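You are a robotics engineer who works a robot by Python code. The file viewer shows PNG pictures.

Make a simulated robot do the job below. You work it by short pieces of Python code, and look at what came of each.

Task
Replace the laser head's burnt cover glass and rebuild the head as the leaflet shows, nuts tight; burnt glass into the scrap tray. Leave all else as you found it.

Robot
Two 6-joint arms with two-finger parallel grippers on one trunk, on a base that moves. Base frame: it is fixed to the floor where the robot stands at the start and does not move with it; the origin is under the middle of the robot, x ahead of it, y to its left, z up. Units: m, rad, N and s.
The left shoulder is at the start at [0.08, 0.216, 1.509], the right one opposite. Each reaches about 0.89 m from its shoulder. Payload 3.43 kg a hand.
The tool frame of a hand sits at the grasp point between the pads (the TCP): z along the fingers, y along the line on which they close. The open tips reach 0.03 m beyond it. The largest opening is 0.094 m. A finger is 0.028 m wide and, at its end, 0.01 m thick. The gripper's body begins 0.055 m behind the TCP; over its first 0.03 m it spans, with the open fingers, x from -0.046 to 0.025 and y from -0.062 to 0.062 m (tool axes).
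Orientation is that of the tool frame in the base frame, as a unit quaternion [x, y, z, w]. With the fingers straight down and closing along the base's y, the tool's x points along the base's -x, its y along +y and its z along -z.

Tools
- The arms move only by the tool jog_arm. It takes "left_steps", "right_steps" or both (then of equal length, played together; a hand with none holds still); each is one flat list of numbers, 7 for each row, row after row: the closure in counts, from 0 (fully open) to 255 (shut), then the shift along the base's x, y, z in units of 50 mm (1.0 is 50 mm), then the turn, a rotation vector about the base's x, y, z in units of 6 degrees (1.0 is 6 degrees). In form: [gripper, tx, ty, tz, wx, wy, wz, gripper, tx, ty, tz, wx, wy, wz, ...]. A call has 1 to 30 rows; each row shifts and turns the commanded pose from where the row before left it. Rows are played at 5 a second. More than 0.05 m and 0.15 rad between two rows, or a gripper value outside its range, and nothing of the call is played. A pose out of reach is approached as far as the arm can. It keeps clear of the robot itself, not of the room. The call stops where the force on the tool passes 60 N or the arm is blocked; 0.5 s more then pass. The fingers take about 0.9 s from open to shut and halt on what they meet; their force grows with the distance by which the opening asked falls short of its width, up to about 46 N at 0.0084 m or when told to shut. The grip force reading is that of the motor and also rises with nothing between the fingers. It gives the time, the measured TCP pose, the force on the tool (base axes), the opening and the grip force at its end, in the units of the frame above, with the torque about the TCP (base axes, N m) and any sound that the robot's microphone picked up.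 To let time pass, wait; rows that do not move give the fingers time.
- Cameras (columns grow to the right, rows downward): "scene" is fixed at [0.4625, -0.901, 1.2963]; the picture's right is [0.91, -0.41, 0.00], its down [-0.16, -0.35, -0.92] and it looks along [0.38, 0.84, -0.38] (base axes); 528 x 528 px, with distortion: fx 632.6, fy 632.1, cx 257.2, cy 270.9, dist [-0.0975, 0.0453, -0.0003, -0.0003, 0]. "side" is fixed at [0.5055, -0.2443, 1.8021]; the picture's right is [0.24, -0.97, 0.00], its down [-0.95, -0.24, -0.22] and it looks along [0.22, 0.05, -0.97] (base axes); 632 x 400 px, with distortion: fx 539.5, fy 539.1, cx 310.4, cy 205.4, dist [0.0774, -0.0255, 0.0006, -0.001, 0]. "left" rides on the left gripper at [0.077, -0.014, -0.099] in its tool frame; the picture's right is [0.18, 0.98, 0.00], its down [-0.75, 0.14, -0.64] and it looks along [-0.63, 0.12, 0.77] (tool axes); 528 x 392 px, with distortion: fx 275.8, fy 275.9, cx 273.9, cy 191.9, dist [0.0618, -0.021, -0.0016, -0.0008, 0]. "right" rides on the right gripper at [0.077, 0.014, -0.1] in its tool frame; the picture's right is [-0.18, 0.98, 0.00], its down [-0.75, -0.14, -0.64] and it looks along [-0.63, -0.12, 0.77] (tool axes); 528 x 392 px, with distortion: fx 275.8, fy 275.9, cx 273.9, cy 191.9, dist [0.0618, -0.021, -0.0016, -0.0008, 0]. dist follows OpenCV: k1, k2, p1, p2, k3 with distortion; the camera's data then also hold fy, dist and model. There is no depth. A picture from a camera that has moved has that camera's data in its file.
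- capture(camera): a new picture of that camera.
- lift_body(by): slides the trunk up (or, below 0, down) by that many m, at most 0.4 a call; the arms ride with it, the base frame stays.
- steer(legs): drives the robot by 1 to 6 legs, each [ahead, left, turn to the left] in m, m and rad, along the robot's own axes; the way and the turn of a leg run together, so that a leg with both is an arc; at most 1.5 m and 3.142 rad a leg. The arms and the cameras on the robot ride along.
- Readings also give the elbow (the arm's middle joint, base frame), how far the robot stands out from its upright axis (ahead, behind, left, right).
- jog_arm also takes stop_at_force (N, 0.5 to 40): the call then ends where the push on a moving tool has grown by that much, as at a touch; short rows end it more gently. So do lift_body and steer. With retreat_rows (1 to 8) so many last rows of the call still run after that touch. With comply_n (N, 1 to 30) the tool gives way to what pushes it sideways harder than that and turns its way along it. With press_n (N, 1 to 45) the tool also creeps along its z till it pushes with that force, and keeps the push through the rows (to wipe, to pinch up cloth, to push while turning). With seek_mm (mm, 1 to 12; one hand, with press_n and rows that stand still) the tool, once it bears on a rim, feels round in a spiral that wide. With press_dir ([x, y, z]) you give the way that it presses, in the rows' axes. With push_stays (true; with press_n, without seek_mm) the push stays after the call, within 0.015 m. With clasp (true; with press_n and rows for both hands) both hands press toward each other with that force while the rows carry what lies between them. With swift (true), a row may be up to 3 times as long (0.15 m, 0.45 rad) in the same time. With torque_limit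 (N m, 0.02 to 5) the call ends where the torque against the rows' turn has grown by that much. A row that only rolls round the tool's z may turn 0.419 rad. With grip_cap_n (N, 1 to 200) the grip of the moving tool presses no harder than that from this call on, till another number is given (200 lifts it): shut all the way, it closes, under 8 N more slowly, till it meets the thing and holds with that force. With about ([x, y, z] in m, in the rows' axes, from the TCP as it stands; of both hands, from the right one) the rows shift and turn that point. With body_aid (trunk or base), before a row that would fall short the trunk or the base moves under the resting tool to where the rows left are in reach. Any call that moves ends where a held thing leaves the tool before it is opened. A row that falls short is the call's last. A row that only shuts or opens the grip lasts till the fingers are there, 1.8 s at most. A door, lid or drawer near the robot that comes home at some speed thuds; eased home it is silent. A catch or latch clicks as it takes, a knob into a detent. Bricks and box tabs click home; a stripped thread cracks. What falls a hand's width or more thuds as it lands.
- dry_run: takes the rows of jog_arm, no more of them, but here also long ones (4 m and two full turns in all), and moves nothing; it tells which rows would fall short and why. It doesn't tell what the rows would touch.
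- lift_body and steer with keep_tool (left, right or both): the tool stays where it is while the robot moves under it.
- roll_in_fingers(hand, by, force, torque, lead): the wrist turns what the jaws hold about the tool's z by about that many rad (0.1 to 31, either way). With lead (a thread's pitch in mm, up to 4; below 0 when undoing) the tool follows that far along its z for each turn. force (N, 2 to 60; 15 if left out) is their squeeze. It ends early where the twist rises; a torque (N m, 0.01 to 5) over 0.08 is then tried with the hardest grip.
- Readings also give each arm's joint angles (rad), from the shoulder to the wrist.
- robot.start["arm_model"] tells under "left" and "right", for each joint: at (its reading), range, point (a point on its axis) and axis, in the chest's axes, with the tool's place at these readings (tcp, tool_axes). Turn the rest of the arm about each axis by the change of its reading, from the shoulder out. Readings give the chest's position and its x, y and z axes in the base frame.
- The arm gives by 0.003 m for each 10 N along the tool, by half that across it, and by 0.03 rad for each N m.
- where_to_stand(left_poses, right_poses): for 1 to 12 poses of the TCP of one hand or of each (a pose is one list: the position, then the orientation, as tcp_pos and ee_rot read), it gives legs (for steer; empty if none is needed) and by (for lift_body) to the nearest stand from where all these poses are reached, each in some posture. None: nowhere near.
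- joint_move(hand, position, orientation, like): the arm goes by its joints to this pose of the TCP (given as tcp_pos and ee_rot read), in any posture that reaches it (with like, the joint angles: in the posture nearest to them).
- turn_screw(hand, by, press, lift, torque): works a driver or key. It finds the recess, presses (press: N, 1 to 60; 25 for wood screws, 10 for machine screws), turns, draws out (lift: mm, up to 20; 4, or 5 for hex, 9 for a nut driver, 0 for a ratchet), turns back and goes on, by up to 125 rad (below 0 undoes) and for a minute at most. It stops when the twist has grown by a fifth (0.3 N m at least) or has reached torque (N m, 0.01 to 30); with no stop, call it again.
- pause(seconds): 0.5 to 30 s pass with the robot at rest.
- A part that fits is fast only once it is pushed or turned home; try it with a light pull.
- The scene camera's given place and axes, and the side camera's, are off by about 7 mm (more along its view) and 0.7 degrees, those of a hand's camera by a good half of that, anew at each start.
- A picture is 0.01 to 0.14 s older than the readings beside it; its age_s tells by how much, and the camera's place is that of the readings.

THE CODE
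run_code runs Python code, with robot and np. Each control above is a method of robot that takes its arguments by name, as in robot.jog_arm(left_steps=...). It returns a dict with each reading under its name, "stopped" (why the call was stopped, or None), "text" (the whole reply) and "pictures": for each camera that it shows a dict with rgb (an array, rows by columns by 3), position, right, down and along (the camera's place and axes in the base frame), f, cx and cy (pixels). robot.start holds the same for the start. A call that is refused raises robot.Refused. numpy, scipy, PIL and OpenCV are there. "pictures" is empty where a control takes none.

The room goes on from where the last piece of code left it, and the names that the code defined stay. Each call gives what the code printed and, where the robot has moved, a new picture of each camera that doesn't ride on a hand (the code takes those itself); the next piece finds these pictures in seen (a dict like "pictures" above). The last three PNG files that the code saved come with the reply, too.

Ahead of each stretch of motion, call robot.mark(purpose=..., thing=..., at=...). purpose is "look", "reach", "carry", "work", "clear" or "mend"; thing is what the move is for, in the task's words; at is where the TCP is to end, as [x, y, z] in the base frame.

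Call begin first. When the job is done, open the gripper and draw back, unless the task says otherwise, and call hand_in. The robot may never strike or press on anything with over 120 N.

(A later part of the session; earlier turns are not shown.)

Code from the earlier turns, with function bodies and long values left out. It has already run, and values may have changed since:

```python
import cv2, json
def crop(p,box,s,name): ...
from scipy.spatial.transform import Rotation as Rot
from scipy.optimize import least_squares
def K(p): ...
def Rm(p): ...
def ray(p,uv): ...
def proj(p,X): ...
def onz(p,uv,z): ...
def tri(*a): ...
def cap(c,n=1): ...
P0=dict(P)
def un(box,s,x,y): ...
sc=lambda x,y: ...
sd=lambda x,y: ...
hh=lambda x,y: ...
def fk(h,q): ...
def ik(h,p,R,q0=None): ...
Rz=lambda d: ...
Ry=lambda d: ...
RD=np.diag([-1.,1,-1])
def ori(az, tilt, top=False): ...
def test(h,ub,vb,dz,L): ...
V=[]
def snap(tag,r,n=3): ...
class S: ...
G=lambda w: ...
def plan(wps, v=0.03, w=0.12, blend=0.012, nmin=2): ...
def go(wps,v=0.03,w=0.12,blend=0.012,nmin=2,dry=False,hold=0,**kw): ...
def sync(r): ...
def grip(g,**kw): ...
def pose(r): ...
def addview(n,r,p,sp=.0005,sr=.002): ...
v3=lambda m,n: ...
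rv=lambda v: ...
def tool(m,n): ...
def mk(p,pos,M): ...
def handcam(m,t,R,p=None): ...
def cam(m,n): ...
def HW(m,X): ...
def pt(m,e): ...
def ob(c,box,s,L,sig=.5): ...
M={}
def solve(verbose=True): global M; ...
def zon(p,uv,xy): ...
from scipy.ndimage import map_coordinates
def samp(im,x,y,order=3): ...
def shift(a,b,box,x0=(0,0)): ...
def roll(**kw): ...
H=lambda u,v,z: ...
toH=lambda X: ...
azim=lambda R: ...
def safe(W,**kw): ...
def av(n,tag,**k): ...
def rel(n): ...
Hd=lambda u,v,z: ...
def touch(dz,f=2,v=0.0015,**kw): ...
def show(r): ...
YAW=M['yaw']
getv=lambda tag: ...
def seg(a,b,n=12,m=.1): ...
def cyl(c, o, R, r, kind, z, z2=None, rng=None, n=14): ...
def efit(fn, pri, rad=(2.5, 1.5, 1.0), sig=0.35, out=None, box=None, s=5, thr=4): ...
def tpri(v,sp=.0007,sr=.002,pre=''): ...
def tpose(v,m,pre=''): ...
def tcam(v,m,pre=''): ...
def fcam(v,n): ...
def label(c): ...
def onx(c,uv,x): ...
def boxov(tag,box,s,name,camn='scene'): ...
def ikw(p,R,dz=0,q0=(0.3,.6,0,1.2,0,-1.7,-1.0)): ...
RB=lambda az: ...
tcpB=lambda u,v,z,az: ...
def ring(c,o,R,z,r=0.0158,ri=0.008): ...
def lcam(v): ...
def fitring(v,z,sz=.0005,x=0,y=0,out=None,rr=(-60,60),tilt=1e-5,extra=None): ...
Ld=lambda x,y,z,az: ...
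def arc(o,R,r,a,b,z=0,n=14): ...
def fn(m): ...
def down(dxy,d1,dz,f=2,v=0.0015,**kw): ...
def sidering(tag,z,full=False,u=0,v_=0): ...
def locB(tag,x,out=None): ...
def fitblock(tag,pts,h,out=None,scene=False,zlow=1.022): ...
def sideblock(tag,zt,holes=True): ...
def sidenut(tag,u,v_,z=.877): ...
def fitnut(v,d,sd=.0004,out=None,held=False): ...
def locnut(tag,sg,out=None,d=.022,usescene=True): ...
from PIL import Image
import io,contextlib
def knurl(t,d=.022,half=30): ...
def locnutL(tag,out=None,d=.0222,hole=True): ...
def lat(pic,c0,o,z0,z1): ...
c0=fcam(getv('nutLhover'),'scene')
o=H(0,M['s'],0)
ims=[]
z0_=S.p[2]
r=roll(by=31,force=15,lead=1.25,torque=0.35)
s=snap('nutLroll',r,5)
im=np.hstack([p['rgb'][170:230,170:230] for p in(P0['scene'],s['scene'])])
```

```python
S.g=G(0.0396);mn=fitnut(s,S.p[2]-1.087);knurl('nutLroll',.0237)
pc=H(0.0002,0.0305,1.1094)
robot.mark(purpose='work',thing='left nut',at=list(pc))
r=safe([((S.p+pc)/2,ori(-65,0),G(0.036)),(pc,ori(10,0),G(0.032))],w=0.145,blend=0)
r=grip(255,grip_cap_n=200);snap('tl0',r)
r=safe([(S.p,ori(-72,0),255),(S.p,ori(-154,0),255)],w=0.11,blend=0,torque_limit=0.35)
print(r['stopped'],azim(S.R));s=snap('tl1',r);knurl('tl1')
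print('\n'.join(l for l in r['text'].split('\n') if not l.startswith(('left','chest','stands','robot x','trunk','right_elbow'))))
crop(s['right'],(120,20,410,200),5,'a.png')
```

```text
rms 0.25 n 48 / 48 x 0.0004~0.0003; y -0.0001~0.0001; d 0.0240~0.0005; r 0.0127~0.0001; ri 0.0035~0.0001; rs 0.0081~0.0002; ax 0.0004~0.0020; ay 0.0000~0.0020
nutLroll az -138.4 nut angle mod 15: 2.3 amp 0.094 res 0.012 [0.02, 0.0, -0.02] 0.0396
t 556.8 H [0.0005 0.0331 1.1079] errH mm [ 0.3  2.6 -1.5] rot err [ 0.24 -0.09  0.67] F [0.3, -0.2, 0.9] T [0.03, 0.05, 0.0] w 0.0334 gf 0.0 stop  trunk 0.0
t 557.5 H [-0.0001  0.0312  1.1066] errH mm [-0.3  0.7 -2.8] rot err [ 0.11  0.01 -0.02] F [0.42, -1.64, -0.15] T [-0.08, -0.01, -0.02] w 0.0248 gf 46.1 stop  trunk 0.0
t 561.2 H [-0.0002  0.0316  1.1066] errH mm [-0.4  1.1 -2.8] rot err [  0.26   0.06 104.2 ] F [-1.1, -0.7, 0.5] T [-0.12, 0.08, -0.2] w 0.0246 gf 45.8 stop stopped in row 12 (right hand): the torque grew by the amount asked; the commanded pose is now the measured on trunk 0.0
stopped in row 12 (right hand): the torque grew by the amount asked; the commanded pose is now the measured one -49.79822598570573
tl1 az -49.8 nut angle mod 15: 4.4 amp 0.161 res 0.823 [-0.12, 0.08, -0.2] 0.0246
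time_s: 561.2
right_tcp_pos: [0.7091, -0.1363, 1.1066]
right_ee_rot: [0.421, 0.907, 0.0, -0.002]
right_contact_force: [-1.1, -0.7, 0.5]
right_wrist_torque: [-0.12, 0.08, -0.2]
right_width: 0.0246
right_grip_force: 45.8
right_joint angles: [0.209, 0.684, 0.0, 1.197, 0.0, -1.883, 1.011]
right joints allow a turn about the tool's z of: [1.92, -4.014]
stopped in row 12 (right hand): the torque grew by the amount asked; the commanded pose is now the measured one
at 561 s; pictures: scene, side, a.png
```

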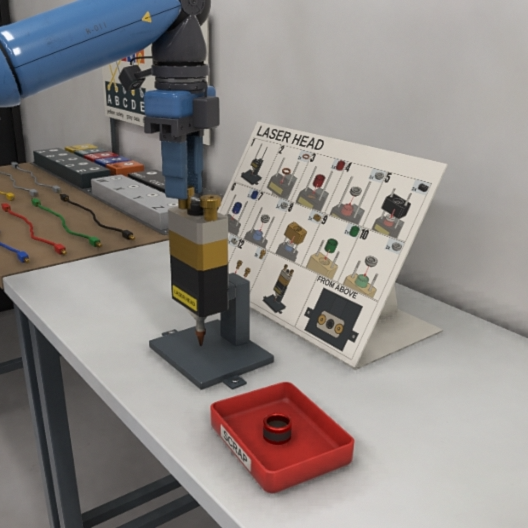

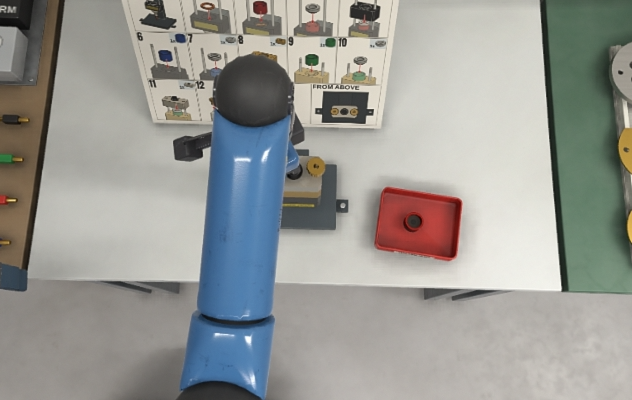

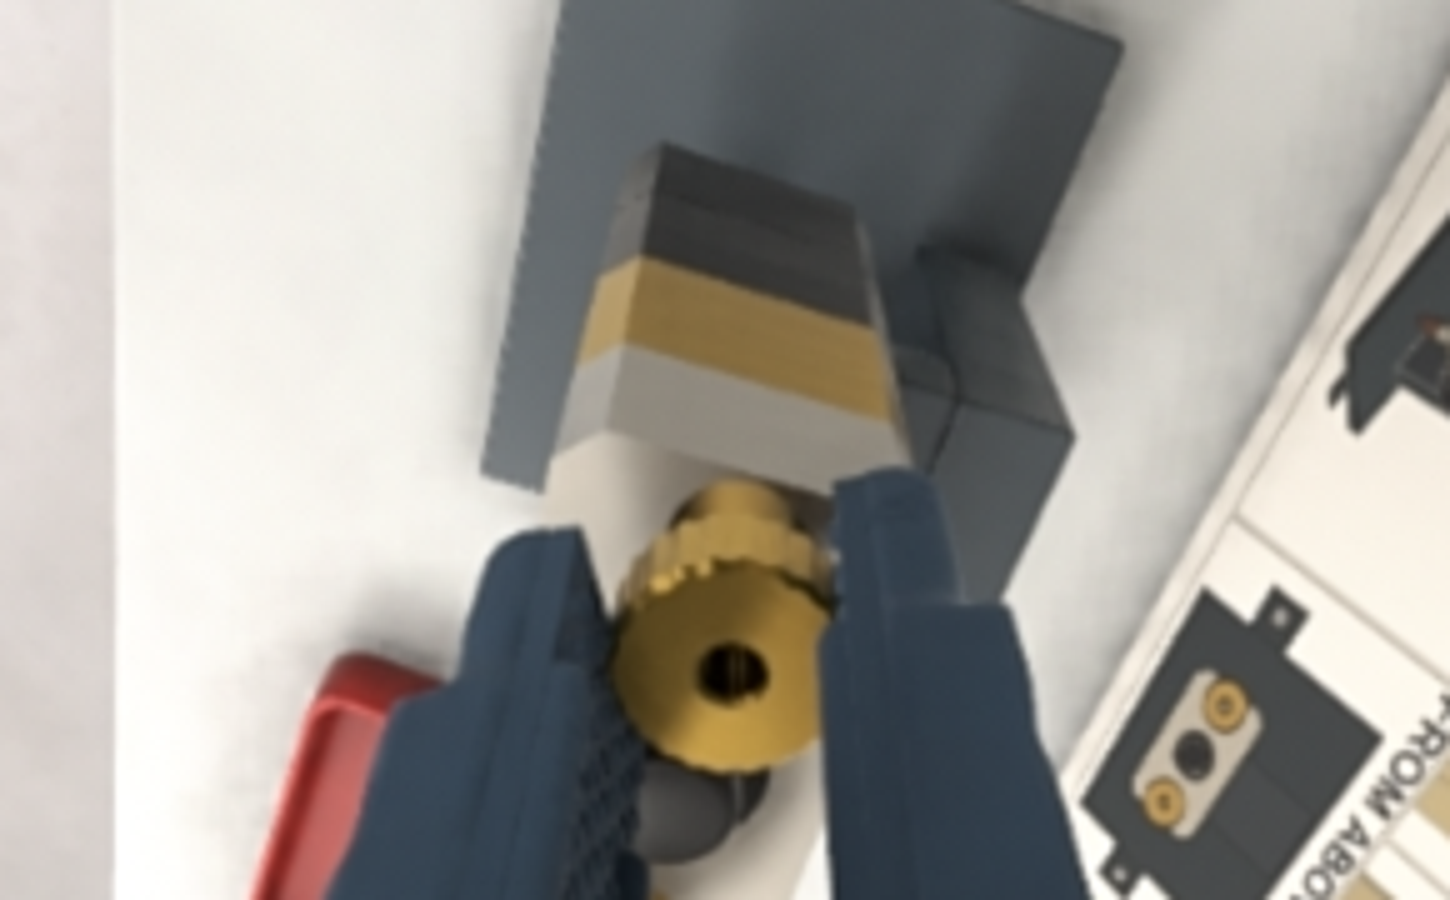

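```python
def knurl2(t,d=.0205):
    v=getv(t)
    with contextlib.redirect_stdout(io.StringIO()): m=fitnut(v,d,held=True)
    c=handcam(M,np.zeros(3),RD,v['right']);o=np.array([m['x'],m['y'],-m['d']]);q=c['position']-o;a0=np.arctan2(q[1],q[0])+np.pi
    an=a0+np.radians(np.arange(-21,30,0.5))
    g=(v['right']['rgb'].astype(float)/255)**2.2;g=g[...,0]-1.1*g[...,2];I=[]
    for r_ in np.linspace(.0109,.0143,40):
        Q=proj(c,o+np.c_[r_*np.cos(an),r_*np.sin(an),np.zeros(len(an))]);I.append(map_coordinates(g,[Q[:,1],Q[:,0]],order=1))
    I=np.array(I);fr=((I[-1]-I)/(I[-1]-I[0]+1e-6)).mean(0)*3.4
    az=azim(Rot.from_quat(v['r']['right_ee_rot']).as_matrix());w=an+np.radians(az);x=an-an.mean()
    A=np.c_[np.cos(24*w),np.sin(24*w),np.ones(len(w)),x,x*x];k=np.linalg.lstsq(A,fr,rcond=None)[0]
    ph=np.degrees(np.arctan2(k[1],k[0]))/24%15
    print(t,'az %.1f nut angle mod 15: %.1f amp %.3f res %.3f'%(az,ph,np.hypot(*k[:2]),(fr-A@k).std()),v['r']['right_wrist_torque'],v['r']['right_width']);return ph
for t in('tq3','tq4','tq5'):knurl2(t,.022)
knurl2('tl0');knurl2('tl1')
for k in (2,3,4):
    r=go([(S.p,Rz(-11)@S.R,255)],w=0.06,hold=2,torque_limit=1.0);snap(f'tl{k}',r);knurl2(f'tl{k}')
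    if r['stopped']: print(r['stopped']);break
im=np.hstack([getv(t)['right']['rgb'][105:190,235:300] for t in('tl1','tl2',V[-2]['tag'],V[-1]['tag'])]);crop(im,(0,0,im.shape[1],85),7,'a.png')
```

```text
tq3 az -138.4 nut angle mod 15: 9.0 amp 0.029 res 0.015 [0.17, 0.21, 0.23] 0.0242
tq4 az -149.5 nut angle mod 15: 7.8 amp 0.034 res 0.023 [0.06, 0.04, 0.17] 0.0244
tq5 az -160.2 nut angle mod 15: 4.6 amp 0.033 res 0.080 [-0.24, -0.01, 0.3] 0.0248
tl0 az 10.0 nut angle mod 15: 7.5 amp 0.046 res 0.037 [-0.08, -0.01, -0.02] 0.0248
tl1 az -49.8 nut angle mod 15: 6.7 amp 0.086 res 0.035 [-0.12, 0.08, -0.2] 0.0246
t 563.5 H [0.0004 0.0329 1.1087] errH mm [0.6 1.3 2.1] rot err [-0.06  0.17  0.8 ] F [-1.23, -0.39, 0.03] T [0.04, -0.08, 0.19] w 0.0247 gf 46.5 stop  trunk 0.0
tl2 az -60.0 nut angle mod 15: 1.2 amp 0.087 res 0.030 [0.04, -0.08, 0.19] 0.0247
t 565.2 H [0.0007 0.0325 1.1088] errH mm [0.9 0.8 2.2] rot err [-0.02  0.44  0.51] F [-1.67, -0.83, -0.05] T [-0.09, 0.16, 0.14] w 0.0247 gf 46.4 stop  trunk 0.0
tl3 az -71.3 nut angle mod 15: 1.0 amp 0.083 res 0.028 [-0.09, 0.16, 0.14] 0.0247
t 566.9 H [0.0008 0.0325 1.109 ] errH mm [1.  0.9 2.4] rot err [-0.05  0.21  0.66] F [-2.16, -1.2, -0.14] T [-0.01, -0.16, 0.25] w 0.0243 gf 45.8 stop  trunk 0.0
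tl4 az -82.1 nut angle mod 15: 0.0 amp 0.074 res 0.051 [-0.01, -0.16, 0.25] 0.0243
at 567 s; pictures: scene, side, a.png
```

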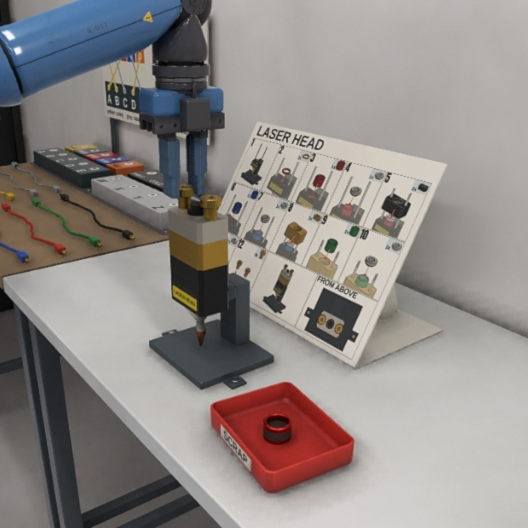

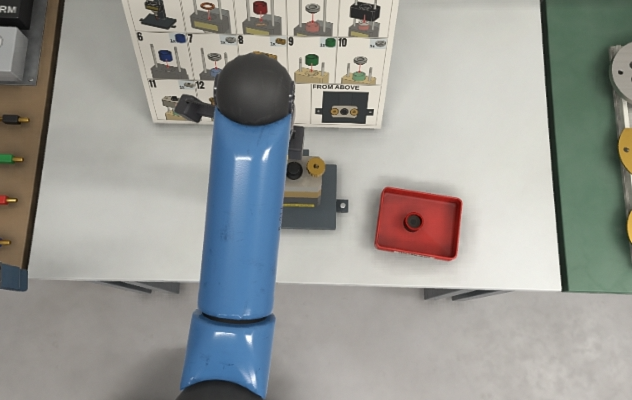

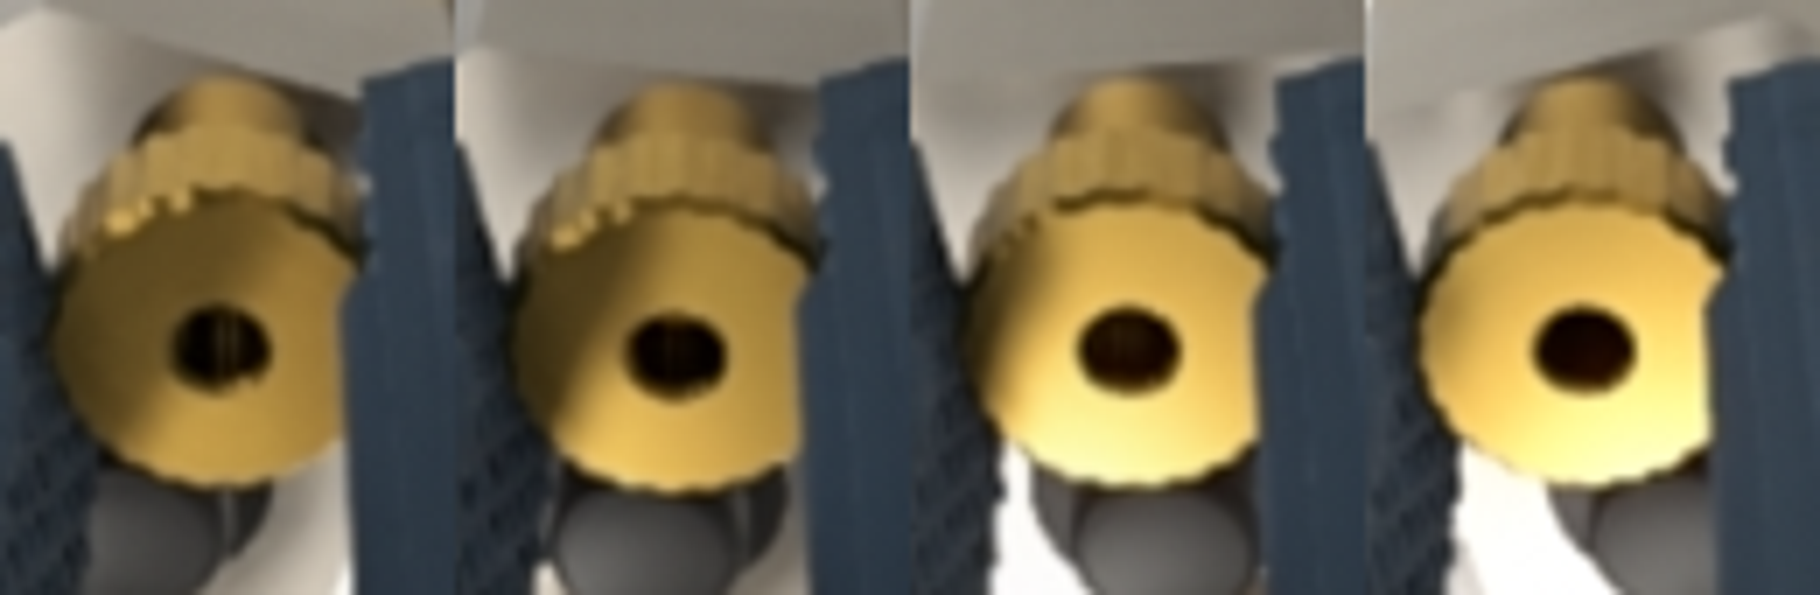

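```python
pe=H(-0.2,-0.07,1.15)
robot.mark(purpose='clear',thing='left nut',at=list(pe))
r=grip(G(0.045));sync(r)
r=safe([(S.p+[0,0,0.035],None,G(0.05)),(H(-0.06,0.01,1.165),ori(-50,0),G(0.08)),(pe,ori(15,0),0)],v=0.025,w=0.13,blend=0.008,hold=1)
s=snap('end',r,8)
im=np.hstack([p['rgb'][175:395,140:285] for p in(P0['scene'],s['scene'])]);crop(im,(0,0,im.shape[1],im.shape[0]),6,'a.png')
im=np.vstack([p['rgb'][0:300,100:560] for p in(P0['side'],s['side'])]);crop(im,(0,0,im.shape[1],im.shape[0]),2.5,'b.png')
im=np.hstack([p['rgb'] for p in(P0['scene'],s['scene'])]);crop(im,(0,0,im.shape[1],im.shape[0]),1.8,'c.png')
```

```text
t 568.4 H [0.0007 0.0332 1.1091] errH mm [1.  1.5 2.5] rot err [-0.06  0.37  0.18] F [-0.61, -0.46, -0.68] T [0.02, 0.0, 0.01] w 0.0445 gf 0.0 stop  trunk 0.0
Traceback (most recent call last):
  File "code89", line 4, in <module>
    r=safe([(S.p+[0,0,0.035],None,G(0.05)),(H(-0.06,0.01,1.165),ori(-50,0),G(0.08)),(pe,ori(15,0),0)],v=0.025,w=0.13,blend=0.008,hold=1)
  File "code16", line 7, in safe
    if 'every row is in reach' not in t: raise RuntimeError(t)
                                         ^^^^^^^^^^^^^^^^^^^^^
RuntimeError: right hand would fall short: row 4, 5, 6, 7, 8, 9, 10, 11, 12, 13, 14, 15, 16 (row 4: joint 5 at its end (1 is at the shoulder); short by 0.011 m and 0.07 rad; no clear posture reaches the last pose from here; it does with the base -0.141 m ahead and 0.141 to the left; it does with the tool turned by [0.14, -0.506, 0.0] rad about the base axes; with body_aid the robot looks for a place from which the rows are in reach)
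at 568 s; pictures: scene, side
```

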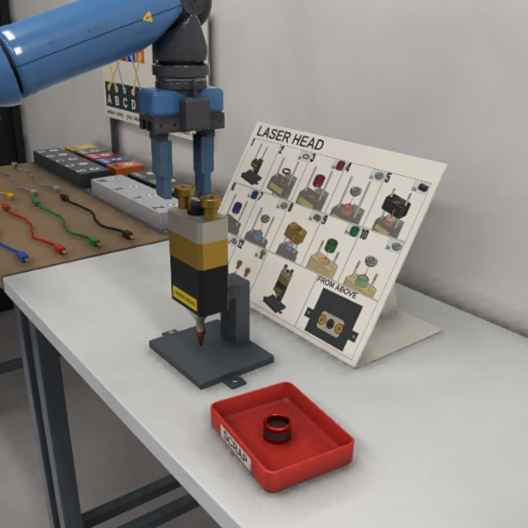

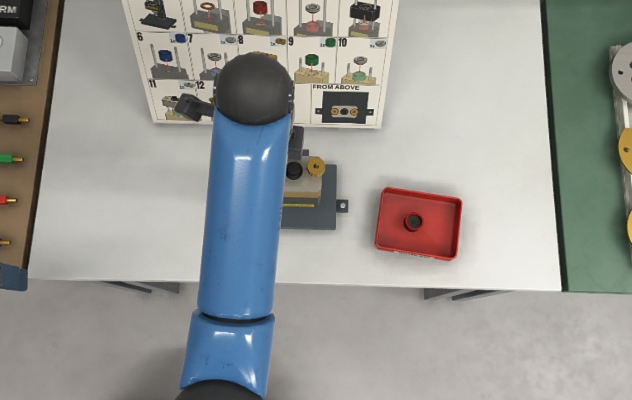

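```python
lean=lambda az,t: rv(np.radians(-t)*Hd(0,1,0))@ori(az,0)
print(lean(YAW,20)[:,2],ori(YAW,20)[:,2])
pe=H(-0.19,-0.07,1.11)
robot.mark(purpose='clear',thing='left nut',at=list(pe))
r=safe([(S.p+[0,0,0.026],None,G(0.05)),(H(-0.05,0.025,1.14),lean(-58,10),G(0.07)),(pe,lean(15,25),0)],v=0.025,w=0.13,blend=0.006,hold=1)
s=snap('end',r,8)
im=np.hstack([p['rgb'][175:395,140:285] for p in(P0['scene'],s['scene'])]);crop(im,(0,0,im.shape[1],im.shape[0]),6,'a.png')
im=np.vstack([p['rgb'][0:300,100:560] for p in(P0['side'],s['side'])]);crop(im,(0,0,im.shape[1],im.shape[0]),2.5,'b.png')
im=np.hstack([p['rgb'] for p in(P0['scene'],s['scene'])]);crop(im,(0,0,im.shape[1],im.shape[0]),1.8,'c.png')
```

```text
[ 0.3337  0.0751 -0.9397] [ 0.3337  0.0751 -0.9397]
t 572.4 H [-0.1903 -0.0707  1.1081] errH mm [-0.3 -0.7 -1.9] rot err [0.27 0.1  0.01] F [1.0, -0.5, 0.4] T [0.01, 0.0, 0.0] w 0.0934 gf 0.0 stop  trunk 0.0
at 572 s; pictures: scene, side, a.png, b.png, c.png
```

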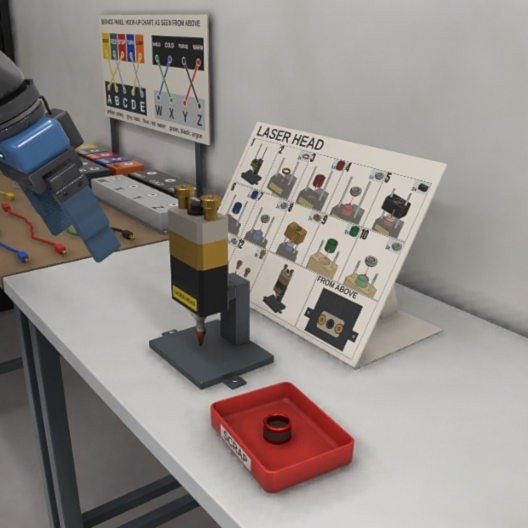

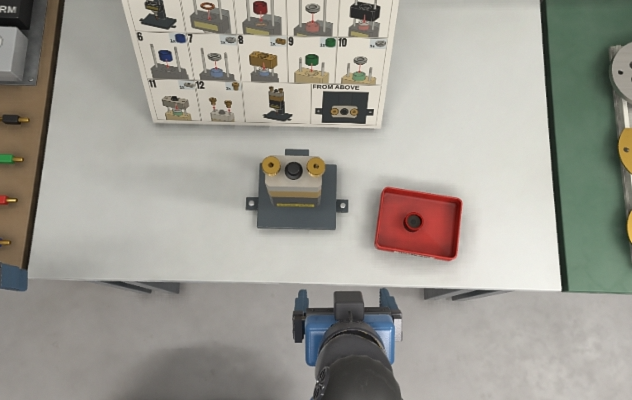

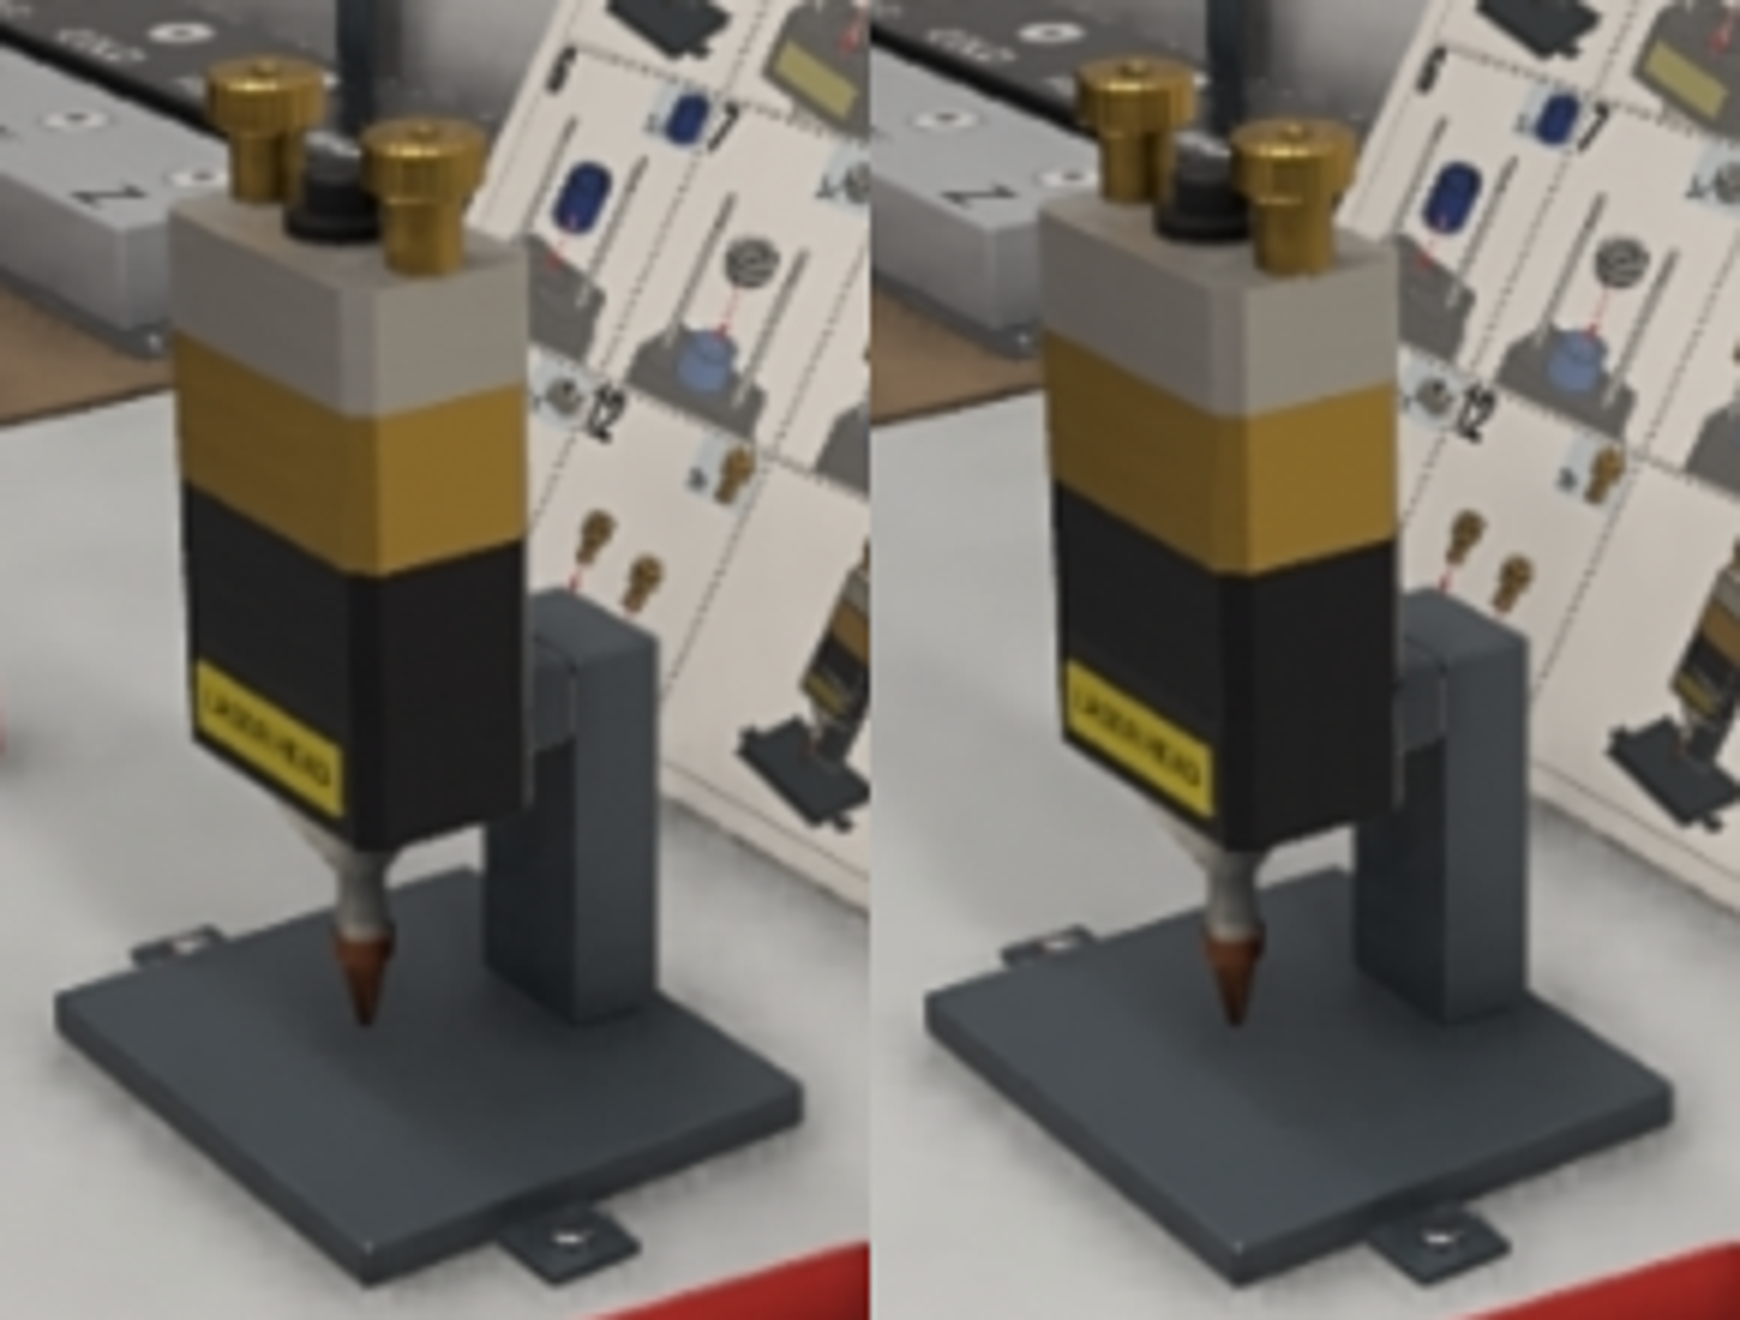

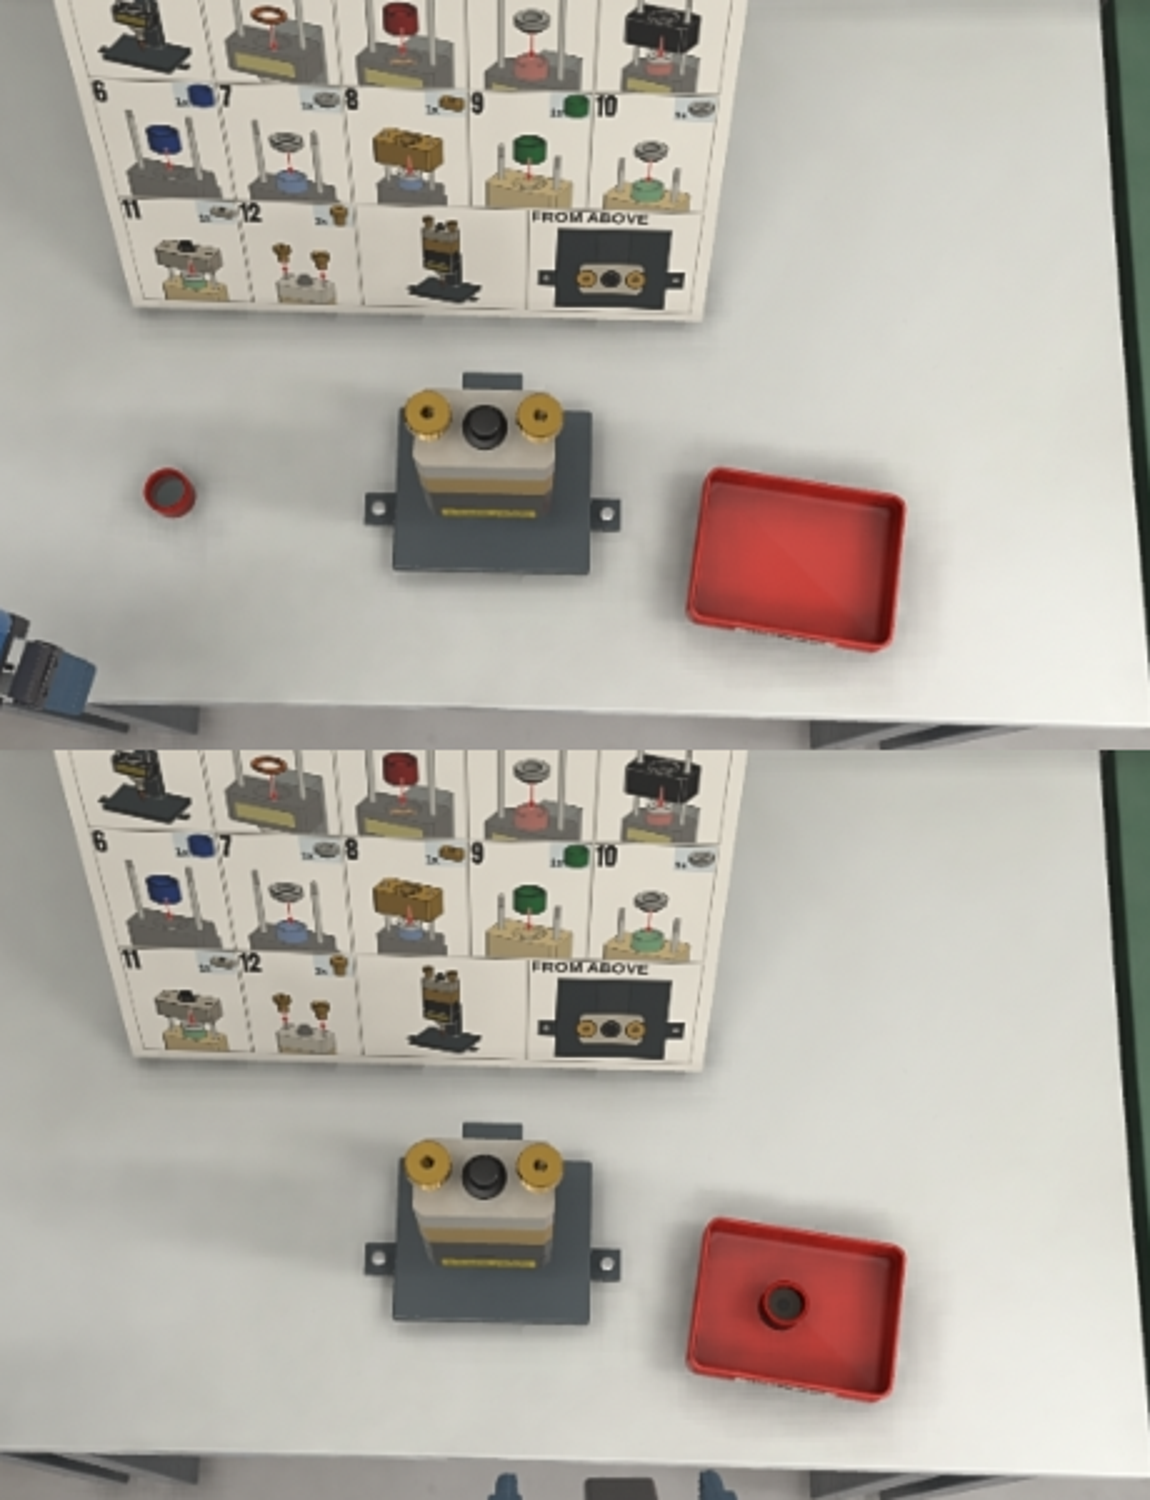

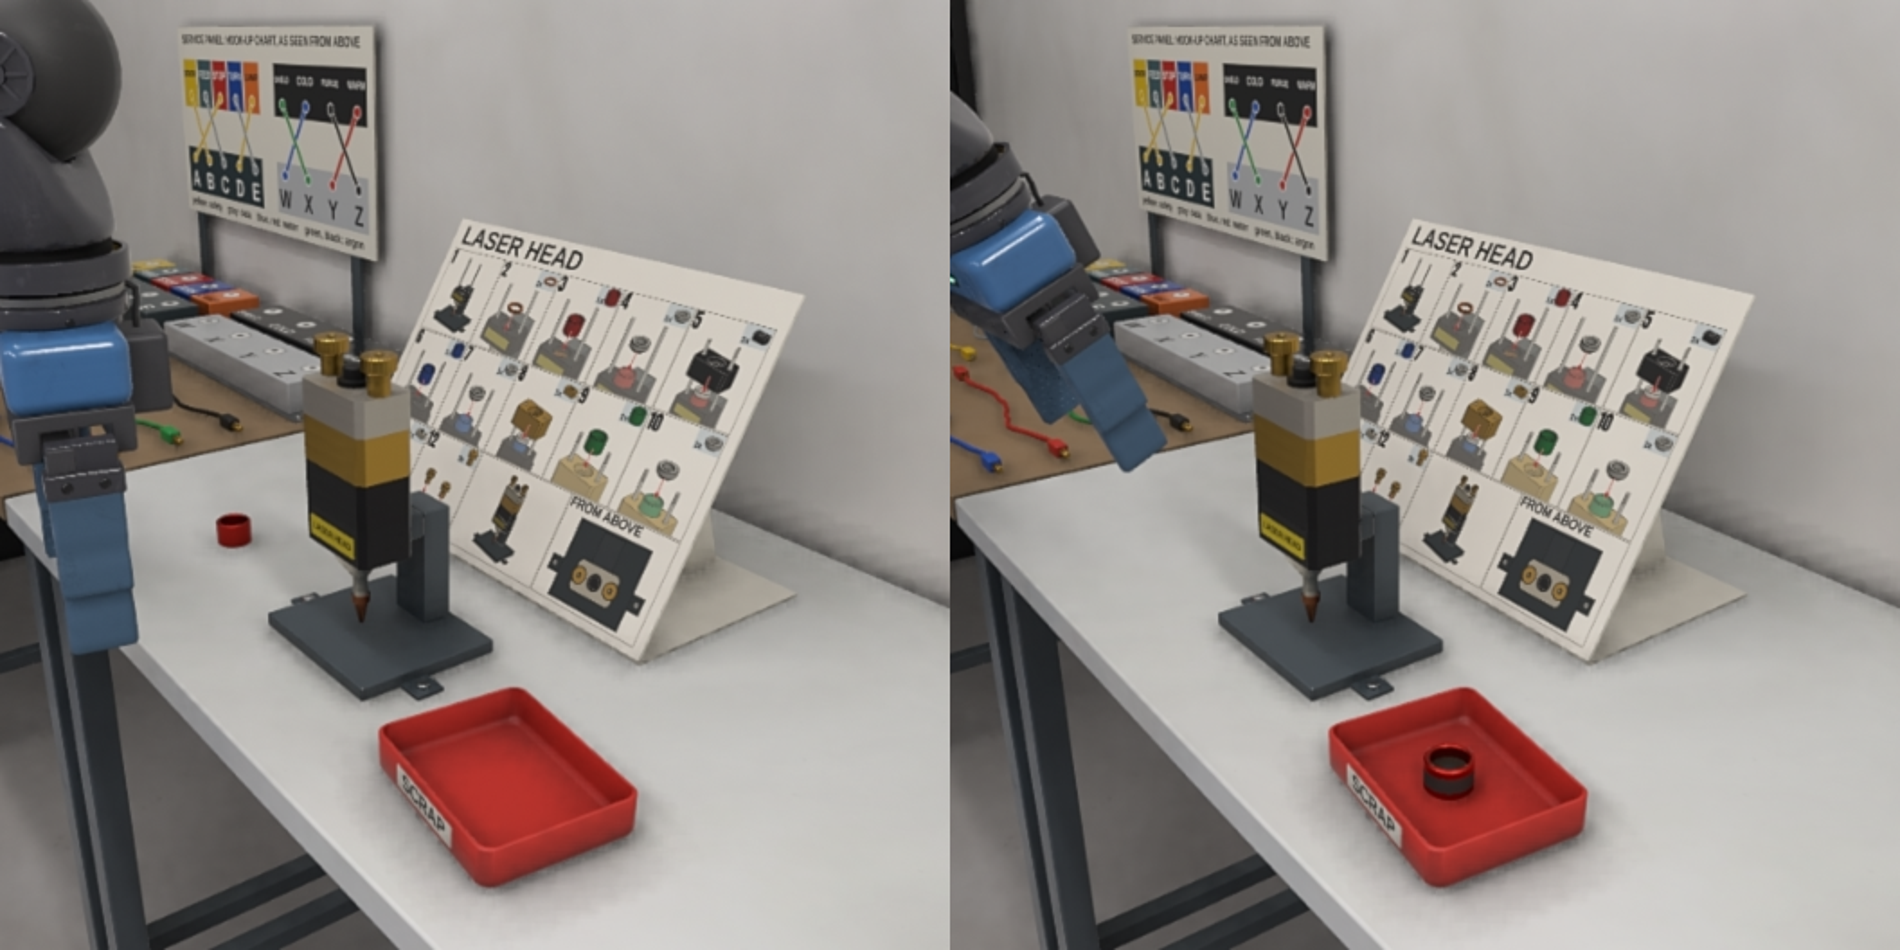

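```python
A=P0['scene']['rgb'].astype(float);B=getv('end')['scene']['rgb'].astype(float)
def sh(box):
    yy,xx=np.mgrid[box[1]:box[3],box[0]:box[2]]
    def res(p): return np.concatenate([(map_coordinates(B[...,j],[yy+p[1],xx+p[0]],order=3)*p[2]+p[3]-A[yy,xx,j]).ravel() for j in range(3)])
    return least_squares(res,[0.01,0.01,1,0],loss='soft_l1',f_scale=3,diff_step=1e-3).x[:2]
for n,b in dict(leftnut=(172,182,196,200),rightnut=(199,192,223,223),cap=(168,222,230,250),gold=(170,250,230,275),base=(148,335,275,390)).items(): print(n,'shift px',sh(b).round(3))
crop(getv('end')['scene'],(245,400,310,455),14,'a.png')
```

```text
leftnut shift px [ 0.017 -0.002]
rightnut shift px [0.017 0.002]
cap shift px [ 0.041 -0.05 ]
gold shift px [ 0.152 -0.091]
base shift px [ 0.025 -0.042]
at 572 s; pictures: a.png
```

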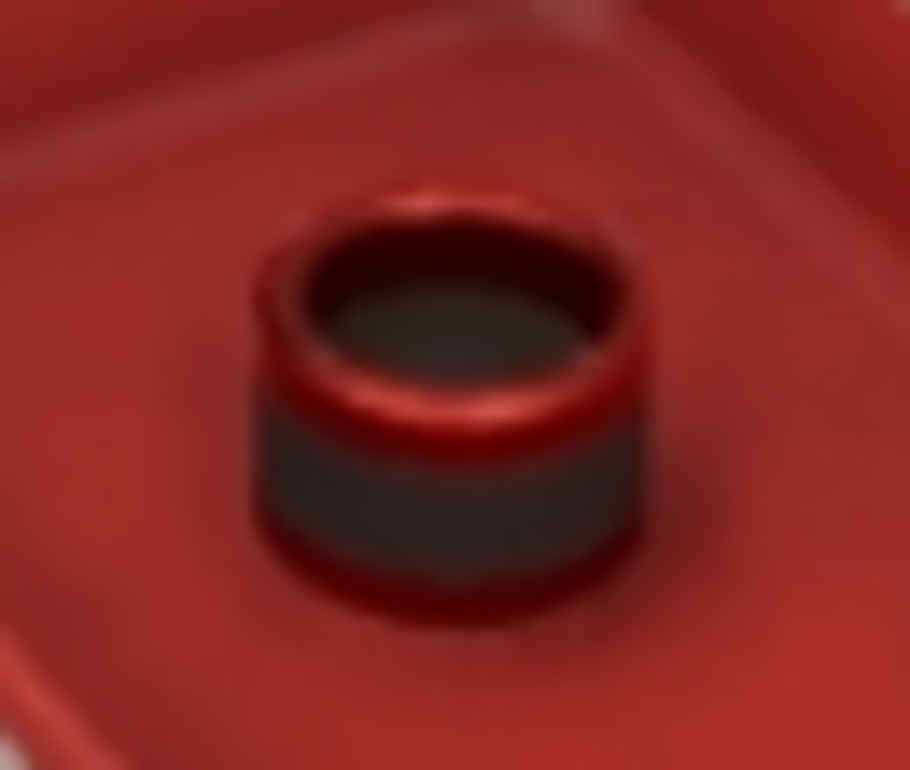

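Request:
hand_in()

```text
Handed in.
```

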